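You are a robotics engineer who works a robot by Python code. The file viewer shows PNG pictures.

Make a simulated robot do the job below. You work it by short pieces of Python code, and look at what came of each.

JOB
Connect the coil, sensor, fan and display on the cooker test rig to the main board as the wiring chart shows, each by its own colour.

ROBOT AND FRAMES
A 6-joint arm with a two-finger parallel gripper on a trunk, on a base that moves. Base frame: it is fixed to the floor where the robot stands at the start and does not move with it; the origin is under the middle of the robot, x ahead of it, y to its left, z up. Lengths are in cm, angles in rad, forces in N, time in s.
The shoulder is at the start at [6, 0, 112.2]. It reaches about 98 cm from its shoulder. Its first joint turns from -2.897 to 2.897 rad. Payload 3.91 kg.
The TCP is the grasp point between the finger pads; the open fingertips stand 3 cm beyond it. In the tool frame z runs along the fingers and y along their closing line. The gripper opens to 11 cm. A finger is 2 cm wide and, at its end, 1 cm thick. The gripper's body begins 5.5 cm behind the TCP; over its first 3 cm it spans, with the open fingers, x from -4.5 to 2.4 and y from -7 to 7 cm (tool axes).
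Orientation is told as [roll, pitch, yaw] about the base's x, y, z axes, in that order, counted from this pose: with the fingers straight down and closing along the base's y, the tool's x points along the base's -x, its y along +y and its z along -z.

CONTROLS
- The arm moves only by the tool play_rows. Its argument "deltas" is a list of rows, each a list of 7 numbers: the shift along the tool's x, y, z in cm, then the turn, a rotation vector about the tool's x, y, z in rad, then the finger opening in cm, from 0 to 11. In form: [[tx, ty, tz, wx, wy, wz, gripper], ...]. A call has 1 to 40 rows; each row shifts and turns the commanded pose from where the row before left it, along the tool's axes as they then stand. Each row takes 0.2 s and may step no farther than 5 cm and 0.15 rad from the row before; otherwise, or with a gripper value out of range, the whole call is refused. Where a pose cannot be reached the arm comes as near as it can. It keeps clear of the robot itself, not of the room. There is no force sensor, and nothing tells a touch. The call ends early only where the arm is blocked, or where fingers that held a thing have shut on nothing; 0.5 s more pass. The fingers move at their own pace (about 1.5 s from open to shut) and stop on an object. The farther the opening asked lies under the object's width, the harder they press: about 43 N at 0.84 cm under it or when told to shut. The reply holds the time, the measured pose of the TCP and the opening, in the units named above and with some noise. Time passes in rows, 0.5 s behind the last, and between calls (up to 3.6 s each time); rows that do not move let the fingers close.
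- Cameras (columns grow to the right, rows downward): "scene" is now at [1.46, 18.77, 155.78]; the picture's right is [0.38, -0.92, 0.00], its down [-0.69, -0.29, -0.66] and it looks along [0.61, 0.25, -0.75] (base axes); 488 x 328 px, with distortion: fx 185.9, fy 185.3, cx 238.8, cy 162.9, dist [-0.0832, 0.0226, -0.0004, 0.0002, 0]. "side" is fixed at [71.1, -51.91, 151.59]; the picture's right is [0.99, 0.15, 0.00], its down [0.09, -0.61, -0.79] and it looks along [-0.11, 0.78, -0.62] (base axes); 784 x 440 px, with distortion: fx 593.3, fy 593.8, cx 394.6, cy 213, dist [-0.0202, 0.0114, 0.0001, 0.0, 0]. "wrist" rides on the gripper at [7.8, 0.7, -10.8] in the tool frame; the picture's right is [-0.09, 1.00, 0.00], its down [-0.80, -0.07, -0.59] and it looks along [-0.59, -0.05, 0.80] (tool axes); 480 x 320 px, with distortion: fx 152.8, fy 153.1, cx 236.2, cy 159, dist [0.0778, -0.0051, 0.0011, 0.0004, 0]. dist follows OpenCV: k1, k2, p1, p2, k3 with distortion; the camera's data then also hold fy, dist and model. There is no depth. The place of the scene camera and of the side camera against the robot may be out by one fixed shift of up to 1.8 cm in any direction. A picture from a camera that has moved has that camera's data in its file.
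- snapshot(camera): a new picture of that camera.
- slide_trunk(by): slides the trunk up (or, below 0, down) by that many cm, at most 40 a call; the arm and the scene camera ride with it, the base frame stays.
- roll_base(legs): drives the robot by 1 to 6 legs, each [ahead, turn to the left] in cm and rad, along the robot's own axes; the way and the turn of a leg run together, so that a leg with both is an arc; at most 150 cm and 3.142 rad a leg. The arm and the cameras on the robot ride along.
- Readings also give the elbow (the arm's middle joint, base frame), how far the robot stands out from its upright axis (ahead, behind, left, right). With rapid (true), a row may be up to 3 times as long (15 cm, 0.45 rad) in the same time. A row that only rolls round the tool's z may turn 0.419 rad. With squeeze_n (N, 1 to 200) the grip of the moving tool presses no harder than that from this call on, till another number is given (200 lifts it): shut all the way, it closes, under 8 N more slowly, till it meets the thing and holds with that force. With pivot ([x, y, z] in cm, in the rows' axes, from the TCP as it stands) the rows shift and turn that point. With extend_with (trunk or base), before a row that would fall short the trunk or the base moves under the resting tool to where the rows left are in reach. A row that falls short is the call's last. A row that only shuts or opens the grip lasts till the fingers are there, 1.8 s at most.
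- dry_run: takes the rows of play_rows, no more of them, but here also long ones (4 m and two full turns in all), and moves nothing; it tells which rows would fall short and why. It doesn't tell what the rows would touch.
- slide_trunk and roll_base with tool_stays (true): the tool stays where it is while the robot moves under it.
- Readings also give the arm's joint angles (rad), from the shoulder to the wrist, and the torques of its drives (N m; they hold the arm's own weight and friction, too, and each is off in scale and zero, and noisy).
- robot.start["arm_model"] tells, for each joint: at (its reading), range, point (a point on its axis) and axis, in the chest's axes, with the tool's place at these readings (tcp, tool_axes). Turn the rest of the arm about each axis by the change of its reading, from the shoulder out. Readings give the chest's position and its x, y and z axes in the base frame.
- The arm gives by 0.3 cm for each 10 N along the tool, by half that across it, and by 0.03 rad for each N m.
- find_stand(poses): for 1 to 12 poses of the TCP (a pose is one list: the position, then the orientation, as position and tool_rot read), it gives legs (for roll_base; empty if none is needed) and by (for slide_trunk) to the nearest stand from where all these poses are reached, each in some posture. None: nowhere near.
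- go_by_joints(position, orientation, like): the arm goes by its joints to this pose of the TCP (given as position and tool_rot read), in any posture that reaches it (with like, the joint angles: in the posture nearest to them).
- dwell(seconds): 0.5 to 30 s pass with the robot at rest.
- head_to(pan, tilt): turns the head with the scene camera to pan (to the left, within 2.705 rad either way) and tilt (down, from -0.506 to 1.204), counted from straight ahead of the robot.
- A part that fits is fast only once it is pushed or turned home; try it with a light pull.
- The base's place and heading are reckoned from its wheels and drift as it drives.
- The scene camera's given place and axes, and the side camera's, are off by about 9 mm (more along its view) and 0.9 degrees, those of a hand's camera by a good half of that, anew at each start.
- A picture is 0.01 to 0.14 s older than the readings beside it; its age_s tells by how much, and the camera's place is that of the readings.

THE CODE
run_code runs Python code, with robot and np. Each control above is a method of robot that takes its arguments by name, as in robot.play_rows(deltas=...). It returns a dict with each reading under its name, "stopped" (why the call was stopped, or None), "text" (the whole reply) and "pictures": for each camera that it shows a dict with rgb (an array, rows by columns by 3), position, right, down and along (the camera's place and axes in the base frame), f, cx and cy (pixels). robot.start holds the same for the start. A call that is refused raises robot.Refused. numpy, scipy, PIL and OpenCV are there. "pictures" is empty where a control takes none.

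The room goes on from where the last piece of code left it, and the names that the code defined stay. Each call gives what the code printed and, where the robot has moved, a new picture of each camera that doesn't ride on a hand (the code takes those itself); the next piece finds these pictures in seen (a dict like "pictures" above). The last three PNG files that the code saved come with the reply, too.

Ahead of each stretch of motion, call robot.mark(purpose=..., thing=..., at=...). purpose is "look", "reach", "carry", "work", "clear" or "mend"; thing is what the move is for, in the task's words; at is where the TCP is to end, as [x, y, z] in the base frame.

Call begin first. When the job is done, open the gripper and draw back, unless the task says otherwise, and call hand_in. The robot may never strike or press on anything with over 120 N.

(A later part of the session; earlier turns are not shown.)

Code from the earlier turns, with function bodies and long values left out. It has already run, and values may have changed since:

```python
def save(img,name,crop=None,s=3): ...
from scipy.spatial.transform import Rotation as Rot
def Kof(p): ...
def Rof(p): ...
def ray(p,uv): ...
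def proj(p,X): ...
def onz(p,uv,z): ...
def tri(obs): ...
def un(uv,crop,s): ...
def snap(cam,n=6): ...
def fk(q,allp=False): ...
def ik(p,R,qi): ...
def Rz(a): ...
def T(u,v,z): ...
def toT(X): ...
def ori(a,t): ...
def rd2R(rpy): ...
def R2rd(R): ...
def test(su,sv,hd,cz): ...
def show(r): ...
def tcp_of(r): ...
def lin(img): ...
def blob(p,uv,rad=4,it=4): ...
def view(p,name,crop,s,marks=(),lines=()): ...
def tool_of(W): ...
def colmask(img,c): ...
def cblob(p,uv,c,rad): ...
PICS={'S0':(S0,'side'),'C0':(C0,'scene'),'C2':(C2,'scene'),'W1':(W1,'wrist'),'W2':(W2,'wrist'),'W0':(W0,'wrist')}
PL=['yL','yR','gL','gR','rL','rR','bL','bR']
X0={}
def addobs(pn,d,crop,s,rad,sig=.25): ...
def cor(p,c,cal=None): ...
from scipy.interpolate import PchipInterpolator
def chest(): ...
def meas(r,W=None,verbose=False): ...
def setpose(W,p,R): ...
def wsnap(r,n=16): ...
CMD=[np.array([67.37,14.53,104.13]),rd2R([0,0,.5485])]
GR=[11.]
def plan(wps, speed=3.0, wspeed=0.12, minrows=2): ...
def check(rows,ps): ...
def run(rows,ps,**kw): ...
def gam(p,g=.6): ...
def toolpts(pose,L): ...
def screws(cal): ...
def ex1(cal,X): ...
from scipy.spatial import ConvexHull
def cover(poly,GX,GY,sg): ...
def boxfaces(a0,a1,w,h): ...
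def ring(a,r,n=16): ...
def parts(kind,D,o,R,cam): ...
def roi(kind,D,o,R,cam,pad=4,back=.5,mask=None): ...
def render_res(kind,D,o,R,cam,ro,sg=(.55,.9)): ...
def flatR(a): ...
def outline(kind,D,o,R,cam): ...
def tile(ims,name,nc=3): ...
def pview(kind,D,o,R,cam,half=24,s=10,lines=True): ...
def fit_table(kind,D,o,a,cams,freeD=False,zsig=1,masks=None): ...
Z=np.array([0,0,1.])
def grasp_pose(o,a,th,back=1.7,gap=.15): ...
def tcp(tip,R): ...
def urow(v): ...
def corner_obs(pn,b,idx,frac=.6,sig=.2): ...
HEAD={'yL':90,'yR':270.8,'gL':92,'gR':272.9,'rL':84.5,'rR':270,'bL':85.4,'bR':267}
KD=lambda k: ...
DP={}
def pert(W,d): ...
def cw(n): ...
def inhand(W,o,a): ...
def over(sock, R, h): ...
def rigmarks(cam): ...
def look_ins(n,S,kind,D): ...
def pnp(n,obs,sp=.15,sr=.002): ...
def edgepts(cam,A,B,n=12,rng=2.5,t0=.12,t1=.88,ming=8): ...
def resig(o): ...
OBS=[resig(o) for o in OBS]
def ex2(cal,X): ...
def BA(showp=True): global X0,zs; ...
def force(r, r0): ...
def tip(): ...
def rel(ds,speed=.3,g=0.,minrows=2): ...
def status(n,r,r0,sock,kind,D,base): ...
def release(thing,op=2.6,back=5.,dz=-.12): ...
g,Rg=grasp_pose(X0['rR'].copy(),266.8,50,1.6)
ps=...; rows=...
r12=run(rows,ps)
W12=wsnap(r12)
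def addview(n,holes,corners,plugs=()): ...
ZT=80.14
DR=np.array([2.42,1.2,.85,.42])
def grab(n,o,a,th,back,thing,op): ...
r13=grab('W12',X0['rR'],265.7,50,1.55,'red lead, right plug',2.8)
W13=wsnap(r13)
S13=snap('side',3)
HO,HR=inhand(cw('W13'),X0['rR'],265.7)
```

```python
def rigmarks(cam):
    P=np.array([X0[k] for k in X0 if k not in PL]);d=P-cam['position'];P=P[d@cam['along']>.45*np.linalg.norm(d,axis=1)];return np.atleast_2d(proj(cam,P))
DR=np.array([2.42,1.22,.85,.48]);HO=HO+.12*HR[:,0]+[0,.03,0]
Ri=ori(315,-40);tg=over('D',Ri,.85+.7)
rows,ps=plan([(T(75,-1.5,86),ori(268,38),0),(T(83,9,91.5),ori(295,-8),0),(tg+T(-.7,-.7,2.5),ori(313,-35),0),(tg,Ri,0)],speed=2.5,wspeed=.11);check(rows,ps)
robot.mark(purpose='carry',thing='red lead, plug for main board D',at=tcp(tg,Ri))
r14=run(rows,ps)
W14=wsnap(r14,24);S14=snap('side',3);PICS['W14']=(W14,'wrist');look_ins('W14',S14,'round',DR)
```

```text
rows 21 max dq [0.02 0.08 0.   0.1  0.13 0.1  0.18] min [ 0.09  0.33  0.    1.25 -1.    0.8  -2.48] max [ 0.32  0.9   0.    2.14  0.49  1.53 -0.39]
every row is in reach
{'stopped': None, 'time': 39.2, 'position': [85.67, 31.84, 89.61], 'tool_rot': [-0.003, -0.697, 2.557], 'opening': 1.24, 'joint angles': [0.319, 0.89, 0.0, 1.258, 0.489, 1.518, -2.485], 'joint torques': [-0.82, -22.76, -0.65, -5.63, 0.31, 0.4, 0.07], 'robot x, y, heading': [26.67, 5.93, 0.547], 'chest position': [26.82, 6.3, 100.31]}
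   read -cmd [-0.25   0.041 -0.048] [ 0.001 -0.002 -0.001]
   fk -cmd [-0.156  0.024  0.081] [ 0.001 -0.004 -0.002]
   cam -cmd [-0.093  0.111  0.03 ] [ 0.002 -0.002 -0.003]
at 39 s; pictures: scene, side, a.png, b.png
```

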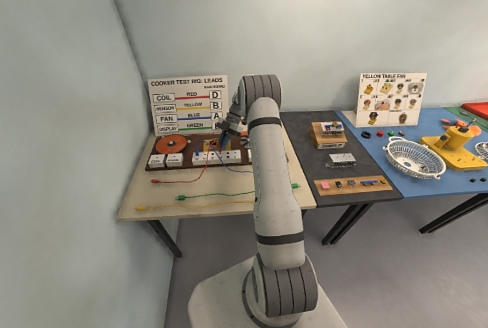

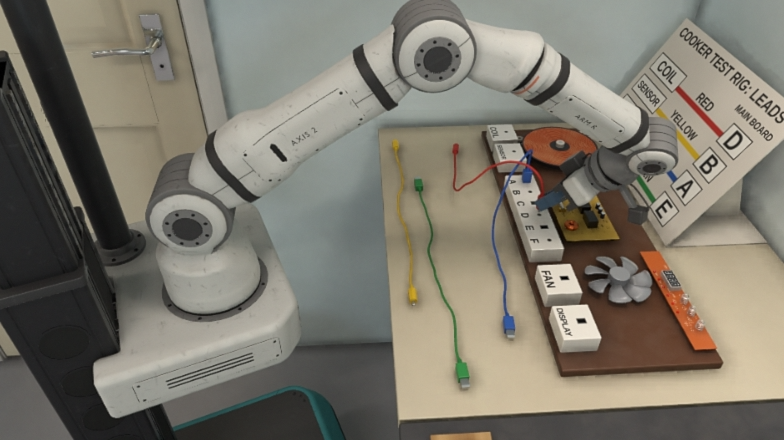

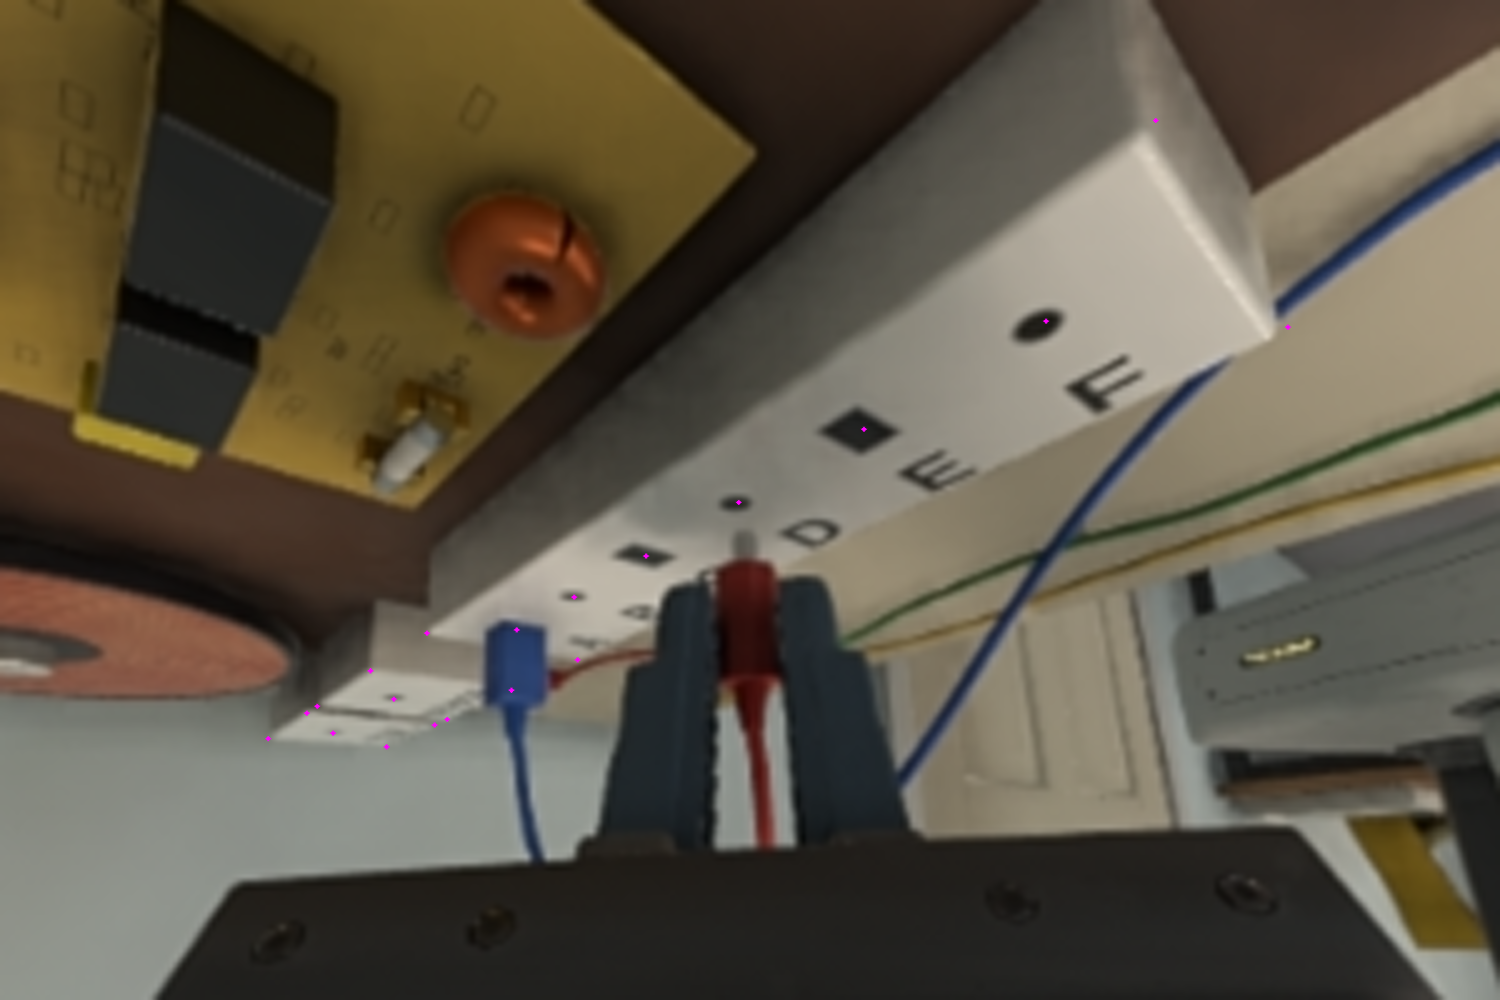

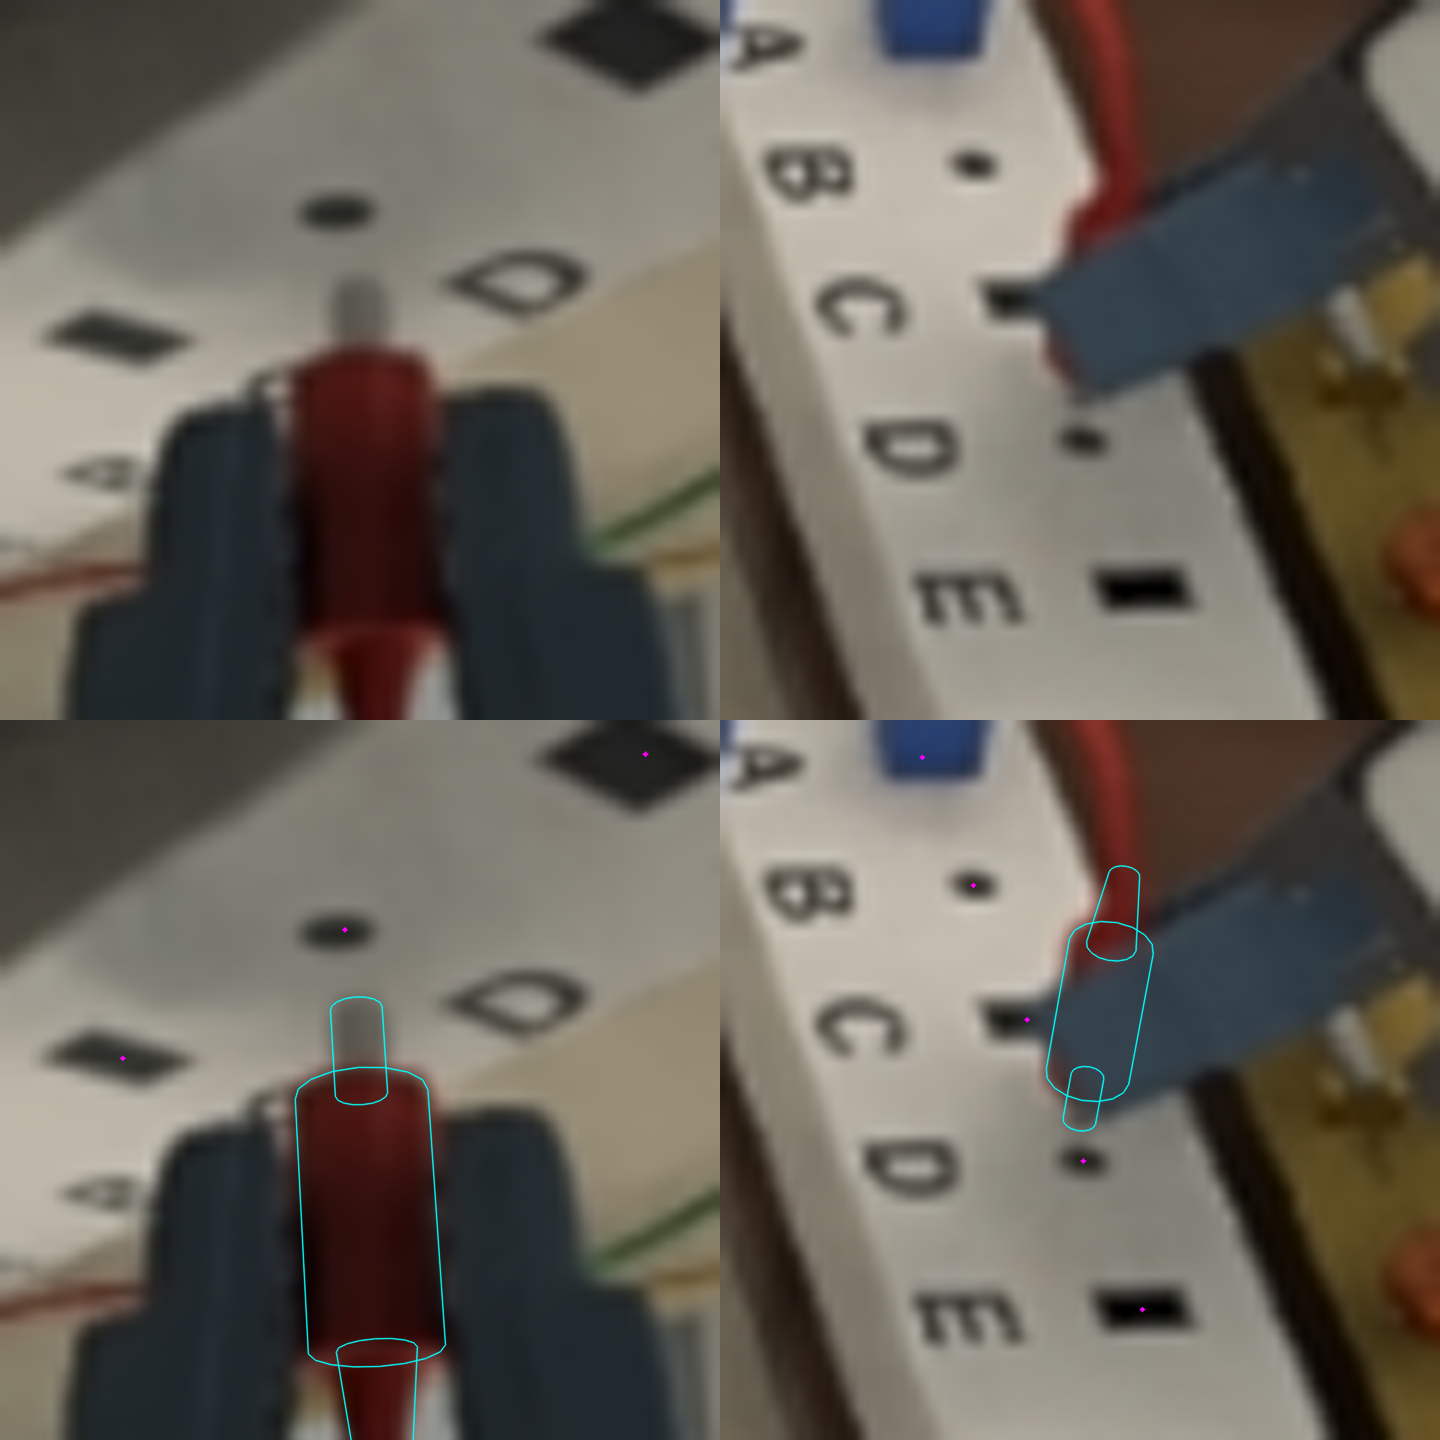

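```python
addview('W14',{'F':(9,7),'E':(12,8),'D':(5,3.5),'C':(9,4.5),'B':(4.5,2.5),'sensor':(3.5,2)},{})
def tiprel(n,sock,Lm):
    p,R=cw(n)['tool'];d=toT(p+R@(HO+Lm*HR[:,0])-X0[sock]);print('tip rel socket',d,'axis',toT(R@HR[:,0]));return d
d=tiprel('W14','D',.85)
def fingers(cam,pose,op):
    L=[]
    for s in(-1,1):
        V=toolpts(pose,[(x*w,s*(op/2+y),z) for x in(-1,1) for y,z,w in[(0,3,.9),(.8,3,.9),(0,.8,1),(1,.8,1),(1,2.5,1)]]);p=proj(cam,V);h=p[ConvexHull(p).vertices];L.append(np.vstack([h,h[:1]]))
    return L
def look_ins(n,S,kind,D,big=True,op=None):
    c=cw(n);p,R=c['tool'];o=p+R@HO;Rp=R@HR;s=cor(S,'side')
    if big: view(c,'a.png',(40,0,440,220),3,marks=rigmarks(c))
    cr=lambda k:np.r_[proj(k,o).round()-25,proj(k,o).round()+25]
    tile([view(k,None,cr(k),11) for k in(c,s)]+[view(k,None,cr(k),11,marks=rigmarks(k),lines=outline(kind,D,o,Rp,k)+fingers(k,(p,R),op or D[1])) for k in(c,s)],'b.png',2)
look_ins('W14',S14,'round',DR,False)
```

```text
pnp [ 0.072 -0.181  0.077] [ 0.001 -0.     0.001] sd [0.026 0.012 0.018] [('F', [-0.06, -0.15]), ('E', [0.14, 0.09]), ('D', [-0.01, -0.11]), ('C', [-0.13, 0.18]), ('B', [0.06, 0.05]), ('sensor', [0.03, 0.05])]
tip rel socket [-0.08  -0.109  0.797] axis [ 0.003  0.002 -1.   ]
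at 39 s; pictures: b.png
```

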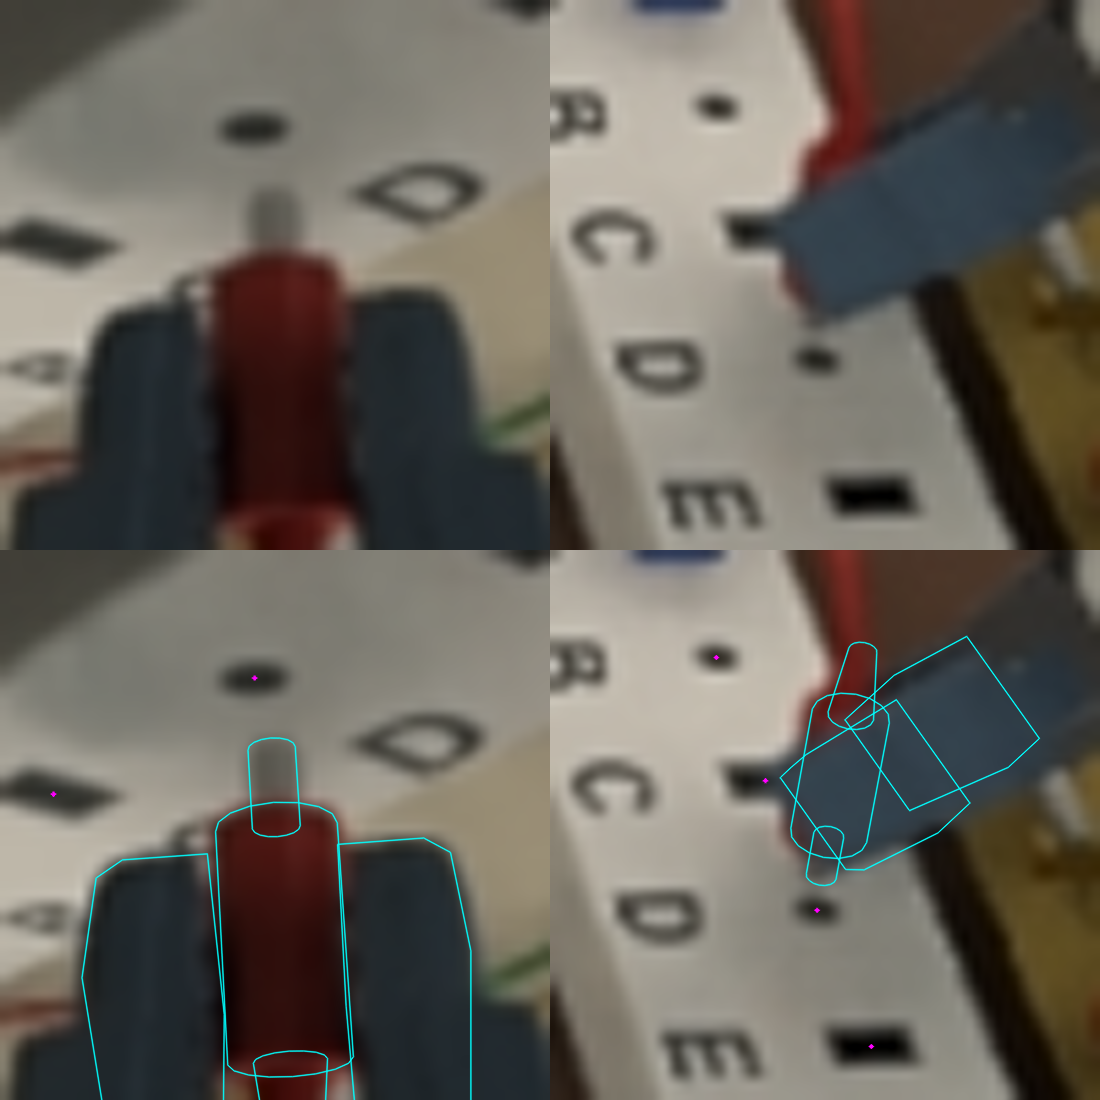

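```python
def status(n,r,r0,sock,kind,D,base,holes={},big=False):
    W=wsnap(r,16);S=snap('side',3);PICS[n]=(W,'wrist');DP[n]=DP[base].copy()
    if holes: c=cw(n);pnp(n,[(k,blob(W,proj(c,X0[k]),x),.15) for k,x in holes.items()],.1,.0012)
    p,R=cw(n)['tool'];print('force',force(r,r0),'face rel socket',toT(p+R@HO-X0[sock]));look_ins(n,S,kind,D,big);return W,S
def work(ds,thing,speed=.3):
    rows,ps=rel(ds,speed);robot.mark(purpose='work',thing=thing,at=list(map(float,ps[-1][0])));return run(rows,ps)
r15=work([(.11,.09,-.35),(.11,.09,-1.5)],'red plug into main board D')
W15,S15=status('W15',r15,r14,'D','round',DR,'W14',{'F':(9,7),'E':(12,7),'C':(9,4)})
```

```text
{'stopped': None, 'time': 40.8, 'position': [85.89, 31.87, 88.62], 'tool_rot': [-0.006, -0.7, 2.558], 'opening': 1.24, 'joint angles': [0.319, 0.915, 0.0, 1.248, 0.492, 1.511, -2.492], 'joint torques': [0.08, -17.41, -0.56, -4.51, -0.29, -0.55, 0.04], 'robot x, y, heading': [26.67, 5.93, 0.547], 'chest position': [26.68, 6.25, 100.26]}
   read -cmd [-0.138 -0.063  0.462] [ 0.005 -0.002 -0.002]
   fk -cmd [-0.084 -0.006  0.331] [ 0.004  0.002 -0.001]
   cam -cmd [-0.044  0.16   0.377] [ 0.007 -0.    -0.002]
pnp [ 0.06  -0.197  0.036] [-0.001  0.    -0.001] sd [0.076 0.019 0.046] [('F', [-0.01, -0.01]), ('E', [0.44, 0.35]), ('C', [-9.25, -1.35])]
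force [-0.343 -0.063  7.69 ] face rel socket [ 0.086 -0.058  0.482]
at 41 s; pictures: scene, side, b.png
```

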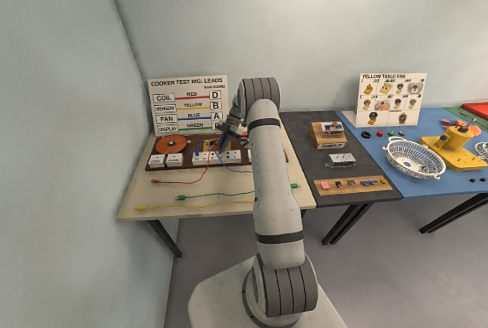

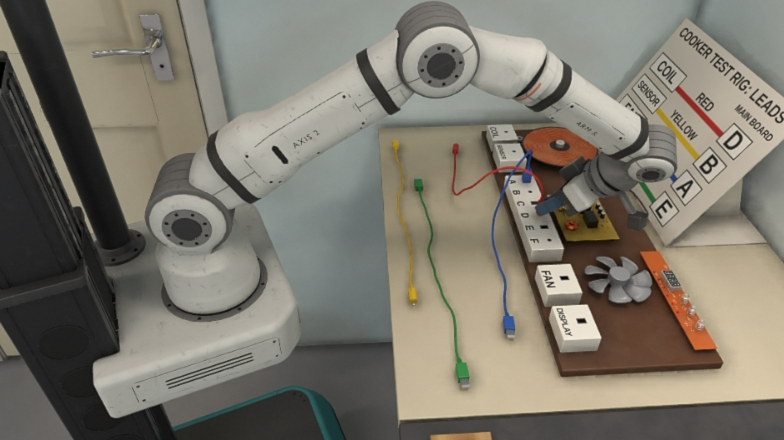

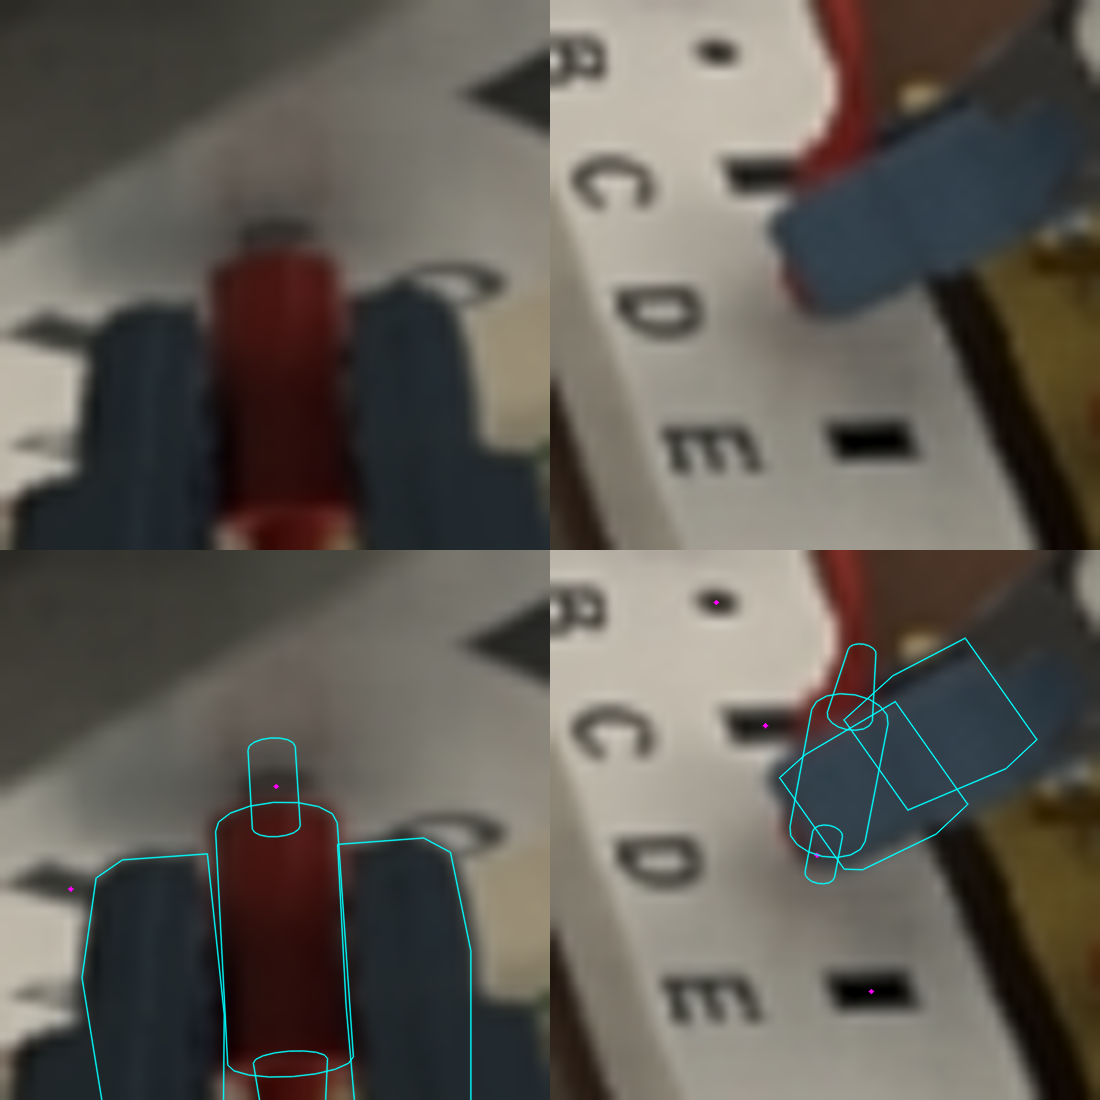

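```python
r16=work([(0,0,-1.05)],'red plug into main board D')
W16,S16=status('W16',r16,r14,'D','round',DR,'W14',{'F':(9,6),'E':(12,6)})
```

```text
{'stopped': None, 'time': 42.1, 'position': [85.76, 31.89, 88.06], 'tool_rot': [-0.01, -0.708, 2.563], 'opening': 1.24, 'joint angles': [0.321, 0.925, 0.0, 1.244, 0.497, 1.508, -2.499], 'joint torques': [-1.2, -12.15, -0.62, -2.14, -1.05, -1.54, 0.03], 'robot x, y, heading': [26.67, 5.93, 0.547], 'chest position': [26.63, 6.21, 100.27]}
   read -cmd [-0.262 -0.018  0.952] [0.012 0.002 0.   ]
   fk -cmd [ 0.019 -0.028  0.909] [ 0.011  0.002 -0.002]
   cam -cmd [ 0.029 -0.02   0.94 ] [ 0.012  0.002 -0.002]
pnp [-0.195 -0.093 -0.058] [0.001 0.    0.   ] sd [0.082 0.022 0.046] [('F', [-0.19, -0.28]), ('E', [0.36, 0.4])]
force [ 0.616 -1.2   17.204] face rel socket [-0.162  0.019 -0.102]
at 42 s; pictures: scene, side, b.png
```

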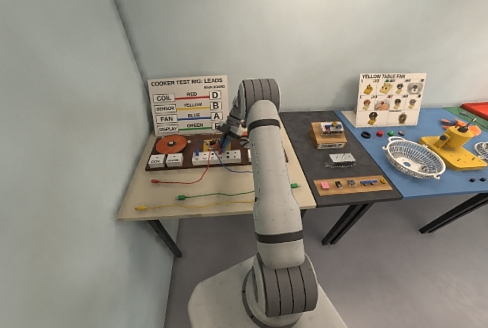

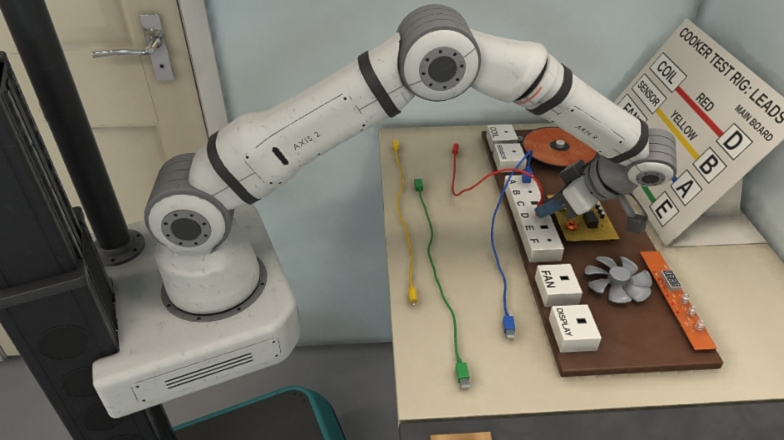

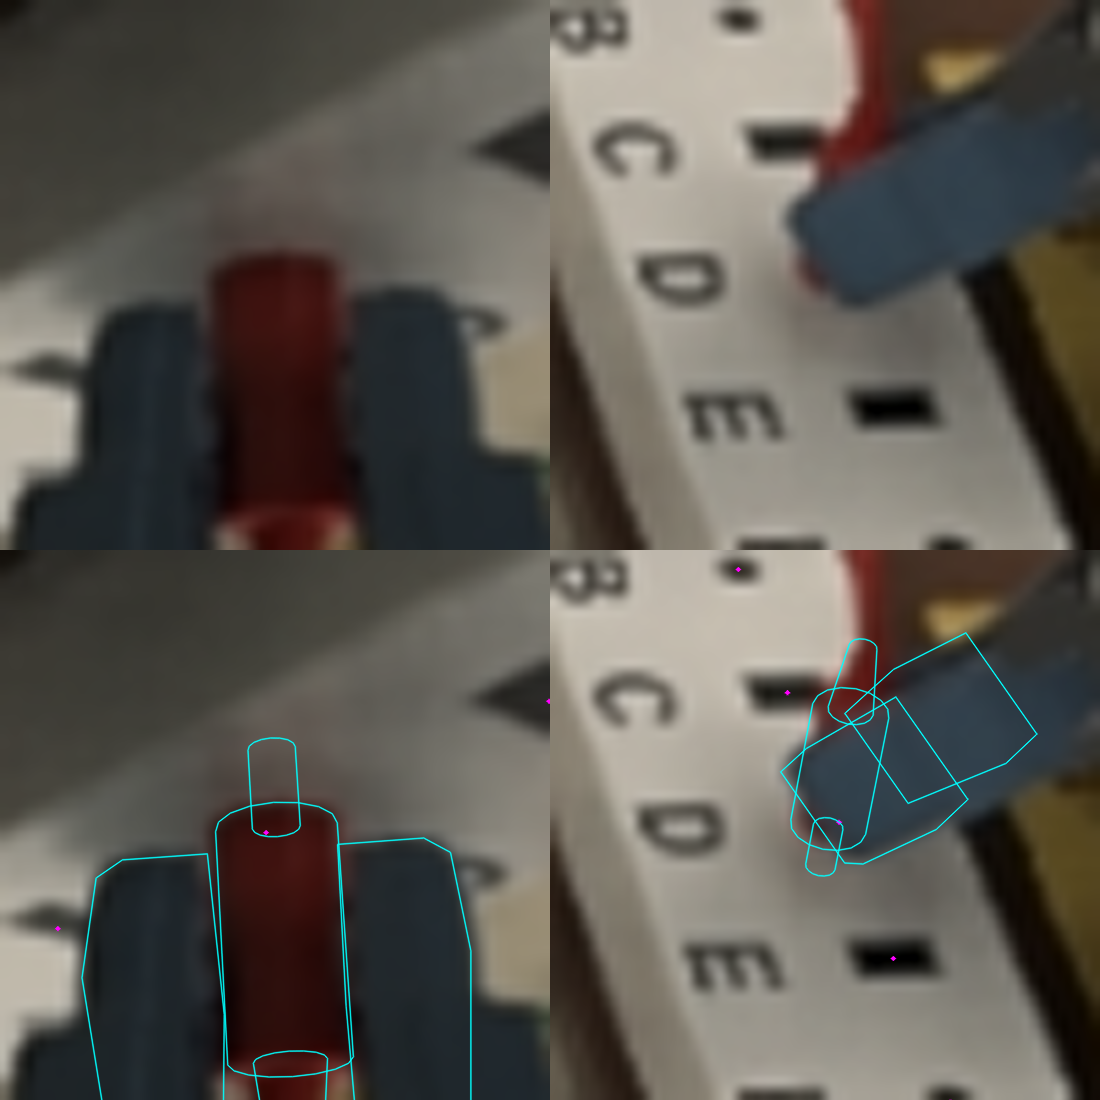

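```python
r17=work([(0,0,1.1)],'light pull on red plug in D',.5)
W17,S17=status('W17',r17,r14,'D','round',DR,'W14',{'F':(9,6),'E':(12,6)})
C17=snap('scene',3)
s=cor(S17,'side');o=onz(s,(455.5,149),80.7)+T(0,1.2,0)
o,a,_,e=fit_table('round',DR,o,85,[s],False,.001);print(toT(o),a,e)
o2,a2,_,e=fit_table('round',DR,o,a,[cor(C17,'scene')],False,.001);print(toT(o2),a2,e)
tile([view(s,None,(430,120,570,240),6,lines=outline('round',DR,o,flatR(a),s)),view(C17,None,(140,120,250,215),7)],'a.png',2)
```

```text
{'stopped': None, 'time': 42.8, 'position': [85.74, 31.94, 88.09], 'tool_rot': [-0.001, -0.695, 2.554], 'opening': 1.24, 'joint angles': [0.318, 0.916, 0.0, 1.253, 0.489, 1.501, -2.492], 'joint torques': [-2.27, -25.13, -0.73, -6.31, 1.02, 0.49, 0.03], 'robot x, y, heading': [26.67, 5.93, 0.547], 'chest position': [26.75, 6.21, 100.09]}
   read -cmd [-0.271  0.035 -0.118] [-0.002 -0.003 -0.003]
   fk -cmd [-0.123 -0.007 -0.03 ] [-0.001 -0.001 -0.002]
   cam -cmd [ 0.035  0.204 -0.027] [-0.     0.002 -0.004]
pnp [-0.106 -0.17  -0.108] [0.001 0.    0.   ] sd [0.065 0.019 0.039] [('F', [-0.14, -0.26]), ('E', [0.24, 0.32])]
force [-0.998 -2.014 -2.764] face rel socket [-0.109 -0.    -0.069]
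[78.557 46.008 80.7  ] 77.81338776706735 3.6227704769703784
[78.734 45.995 80.7  ] 78.38228552420189 4.2734284960043105
at 43 s; pictures: scene, side, b.png, a.png
```

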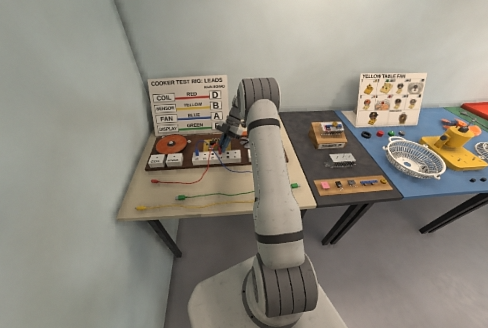

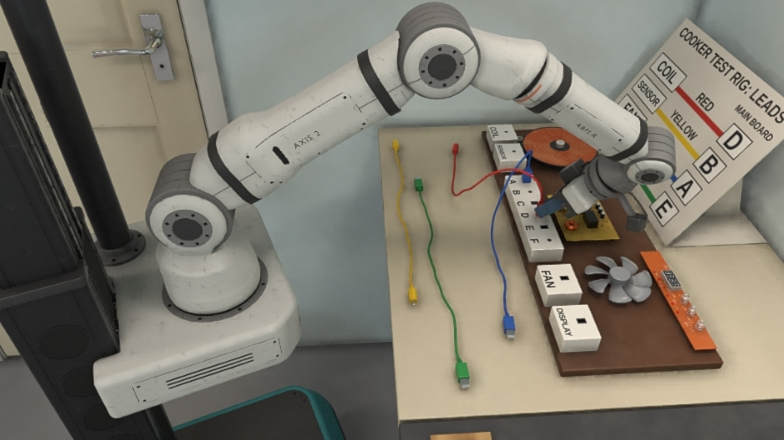

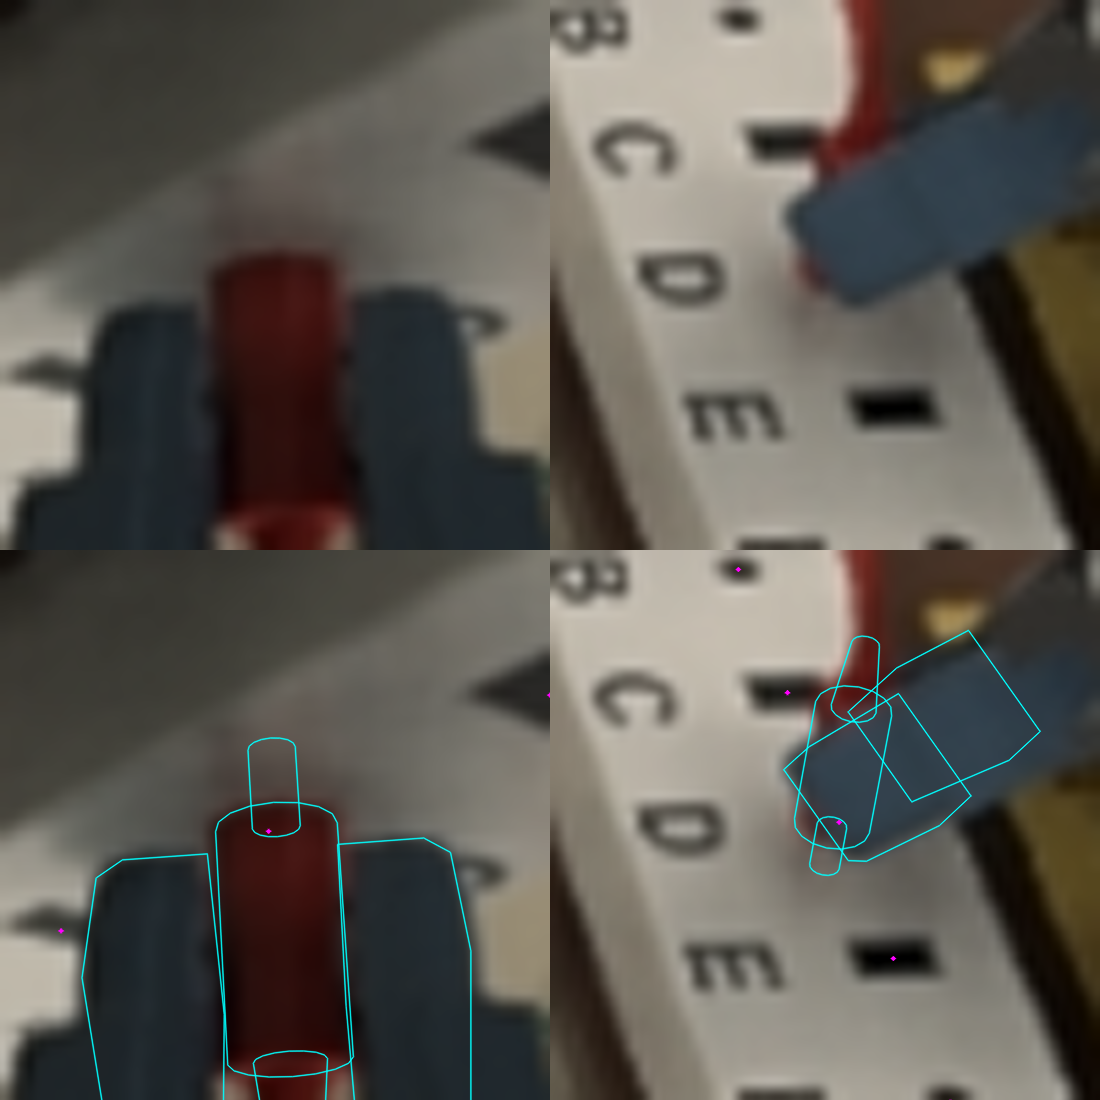

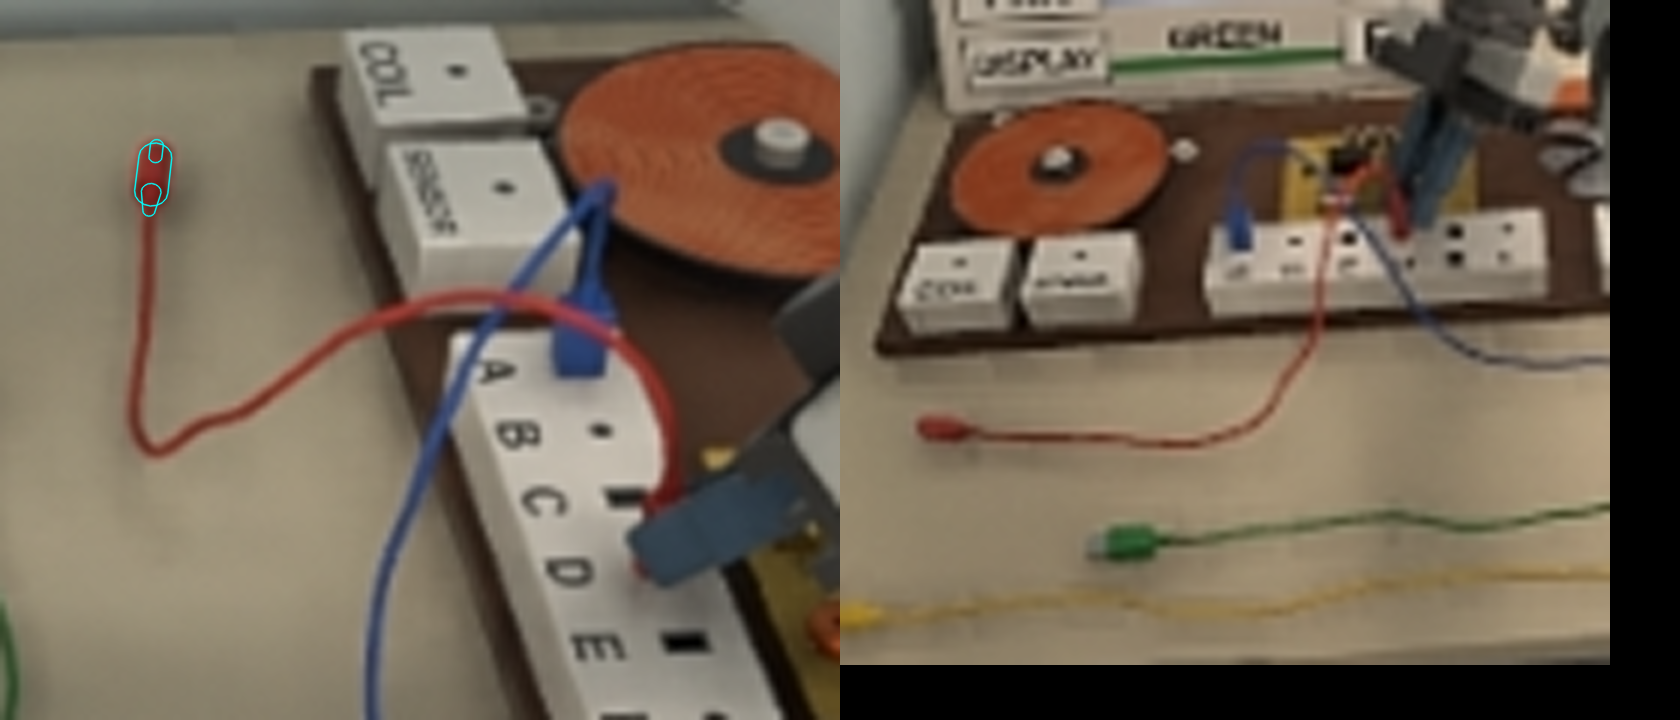

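```python
def at_of(R):
    y=toT(R[:,1]);a=np.degrees(np.arctan2(y[0],-y[1]))%360;h=flatR(a)[:,0]
    return a,np.degrees(np.arctan2(R[:,2]@h,-R[2,2]))
print(at_of(ori(315,-40)),at_of(ori(85,46)))
def travel(wps,speed=3.3,wspeed=.135):
    # wps: (fingertip centre, azimuth, tilt, opening); even pace along a smooth path
    K=np.array([[*toT(tip()),*at_of(CMD[1]),GR[0]]]+[[*toT(w[0]),w[1],w[2],w[3]] for w in wps])
    ds=lambda K:np.maximum(np.linalg.norm(np.diff(K[:,:3],axis=0),axis=1)/speed,np.radians(np.linalg.norm(np.diff(K[:,3:5],axis=0),axis=1))/wspeed)+1e-6
    s=np.r_[0,np.cumsum(ds(K))];f=PchipInterpolator(s,K);x=np.linspace(0,s[-1],600);L=np.r_[0,np.cumsum(ds(f(x)))]
    n=int(np.ceil(L[-1]+2.7));w=np.minimum(1,np.minimum(np.arange(n)+.7,n-np.arange(n)-.3)/3);ks=f(np.interp(np.cumsum(w)/w.sum()*L[-1],L,x))
    p,R=CMD;rows=[];ps=[]
    for k in ks:
        R2=ori(k[3],k[4]);p2=T(*k[:3])-3*R2[:,2]
        rows.append([*map(float,R.T@(p2-p)),*map(float,Rot.from_matrix(R.T@R2).as_rotvec()),float(np.clip(k[5],0,11))]);p,R=p2,R2;ps.append((p,R))
    return rows,ps
r18=release('red plug in D',2.4,5.,-.08)
S18=snap('side',3);C18=snap('scene',3)
o,a,_,e=fit_table('round',DR,o,a,[cor(S18,'side'),cor(C18,'scene')],False,.001);print(toT(o),a,e)
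g,Rg=grasp_pose(o.copy(),a,50,1.55)
rows,ps=travel([(T(89,15,98),280,-22,2.6),(T(79,30,98),185,5,2.8),(g+T(-.5,-2,7),a+22,40,2.8),(g+2.5*Z,a,50,2.8)]);check(rows,ps)
robot.mark(purpose='reach',thing='red lead, left plug',at=tcp(g,Rg))
r19=run(rows,ps)
W19=wsnap(r19);S19=snap('side',3);PICS['W19']=(W19,'wrist')
view(W19,'a.png',(60,0,440,210),4,marks=rigmarks(cw('W19')),lines=outline('round',DR,o,flatR(a),cw('W19')))
```

```text
(np.float64(315.0), np.float64(-40.0)) (np.float64(85.0), np.float64(45.99999999999999))
{'stopped': None, 'time': 44.5, 'position': [88.59, 30.13, 92.01], 'tool_rot': [-0.006, -0.7, 2.56], 'opening': 2.45, 'joint angles': [0.353, 0.929, 0.0, 1.114, 0.475, 1.627, -2.464], 'joint torques': [-0.7, -23.02, -0.72, -6.14, 0.33, 0.49, 0.13], 'robot x, y, heading': [26.67, 5.93, 0.547], 'chest position': [26.75, 6.22, 100.13]}
[78.555 46.008 80.7  ] 77.83135533154721 4.116542404392351
rows 36 max dq [0.05 0.09 0.   0.09 0.25 0.09 0.21] min [-0.19  0.34  0.    1.11 -0.    0.62 -2.46] max [0.35 0.93 0.   1.99 1.85 1.63 1.18]
every row is in reach
{'stopped': None, 'time': 52.1, 'position': [67.78, 57.47, 85.36], 'tool_rot': [-0.002, 0.871, -1.589], 'opening': 2.79, 'joint angles': [-0.188, 0.661, 0.0, 1.991, 1.848, 0.62, 0.634], 'joint torques': [-0.13, -17.55, -0.67, -4.75, 0.28, 0.62, 0.03], 'robot x, y, heading': [26.67, 5.93, 0.547], 'chest position': [26.72, 6.22, 100.13]}
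   read -cmd [-0.026  0.015 -0.086] [-0.001  0.002 -0.004]
   fk -cmd [ 0.056  0.022 -0.015] [-0.     0.001 -0.004]
   cam -cmd [-0.093 -0.037 -0.133] [-0.001  0.003 -0.003]
at 52 s; pictures: scene, side, a.png
```

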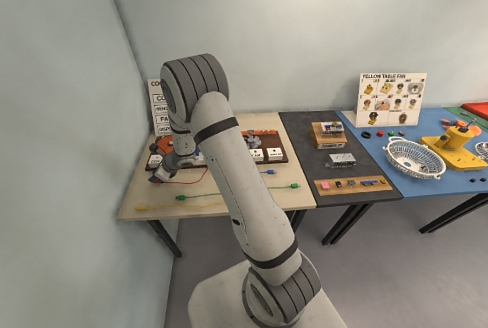

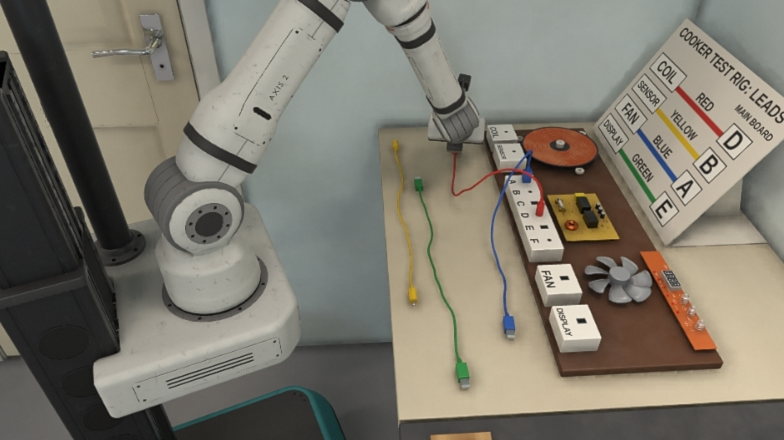

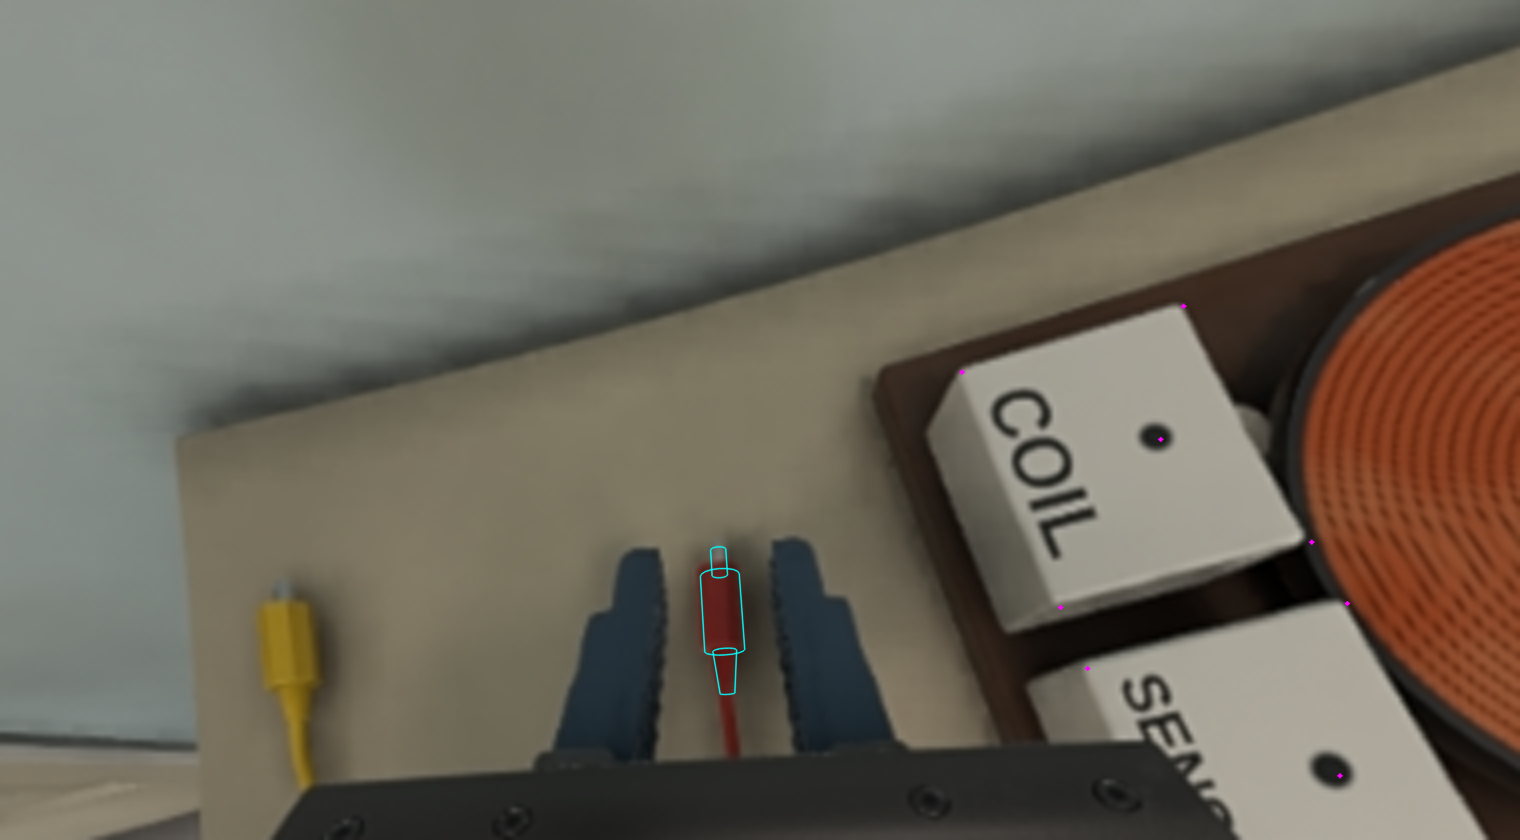

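```python
HP=np.array([(x,y,z) for x in(7,10.8) for y in(-1.5,2) for z in(-10,-13.5)]+[(x,y,z) for x in(-2.4,2.4) for y in(-5.5,5.5) for z in(-5.5,-10.5)]+[(-4.5,y,-5.8) for y in(-1.5,1.5)]+[(6.5*np.cos(t),6.5*np.sin(t),z) for t in np.arange(8)*np.pi/4 for z in(-18,-23)]+[(x,y,3) for x in(-1,1) for y in(-2,2)])
def sweep(ps):
    P=toT(np.vstack([toolpts(p,HP) for p in ps]));print('hand sweep min',P.min(0),'max',P.max(0))
addview('W19',{'coil':7,'sensor':8},{'coil':[0,1,2]})
print('wall',[toT(onz(cw('W19'),un(x,(60,0),4),ZT)) for x in[(180,437),(750,298),(1200,155)]])
o,a,_,e=fit_table('round',DR,o,a,[cw('W19')],False,.001);print(toT(o),a,e)
r20=grab('W19',o,a,50,1.6,'red lead, left plug',2.8)
W20=wsnap(r20);S20=snap('side',3);PICS['W20']=(W20,'wrist')
addview('W20',{'coil':8},{'coil':[0,1,2]})
HO,HR=inhand(cw('W20'),o,a);print(HO)
look_ins('W20',S20,'round',DR,False)
Ri=ori(180,-40);tg=over('coil',Ri,.85+.7)
rows,ps=travel([(T(79,42,86),a+8,40,0),(T(84,40.5,90.5),135,-8,0),(tg+T(-.5,-.7,2.2),172,-35,0),(tg,180,-40,0)],2.5,.11);check(rows,ps);sweep(ps)
```

```text
pnp [ 0.019 -0.119  0.075] [-0. -0.  0.] sd [0.026 0.016 0.033] [('coil', [-0.06, 0.01]), ('sensor', [0.06, -0.0])]
wall [array([62.183, 56.069, 80.14 ]), array([82.414, 55.669, 80.14 ]), array([98.064, 55.647, 80.14 ])]
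[78.554 46.123 80.7  ] 78.1557533925361 2.2337654596387964
off [ 0.002 -0.123 -0.007]
{'stopped': None, 'time': 54.0, 'position': [67.69, 57.78, 82.96], 'tool_rot': [-0.002, 0.873, -1.58], 'opening': 1.28, 'joint angles': [-0.192, 0.716, 0.0, 1.979, 1.901, 0.635, 0.562], 'joint torques': [-0.18, -17.39, -0.69, -3.94, 0.19, 0.45, 0.02], 'robot x, y, heading': [26.67, 5.93, 0.547], 'chest position': [26.73, 6.22, 100.14]}
   read -cmd [-0.057  0.151  0.037] [ 0.001  0.001 -0.001]
   fk -cmd [0.02  0.151 0.092] [-0.    -0.001 -0.   ]
   cam -cmd [-0.005  0.144 -0.068] [-0.001  0.001 -0.   ]
pnp [ 0.033 -0.05   0.012] [ 0. -0. -0.] sd [0.062 0.045 0.07 ] [('coil', [0.01, 0.01])]
[0.245 0.    3.799]
rows 25 max dq [0.02 0.05 0.   0.07 0.29 0.08 0.23] min [-0.45  0.59  0.    1.37 -1.09  0.55  0.56] max [-0.14  0.72  0.    1.98  1.9   1.07  1.69]
every row is in reach
hand sweep min [67.232 20.336 80.717] max [ 89.862  53.089 117.26 ]
at 54 s; pictures: scene, side, b.png
```

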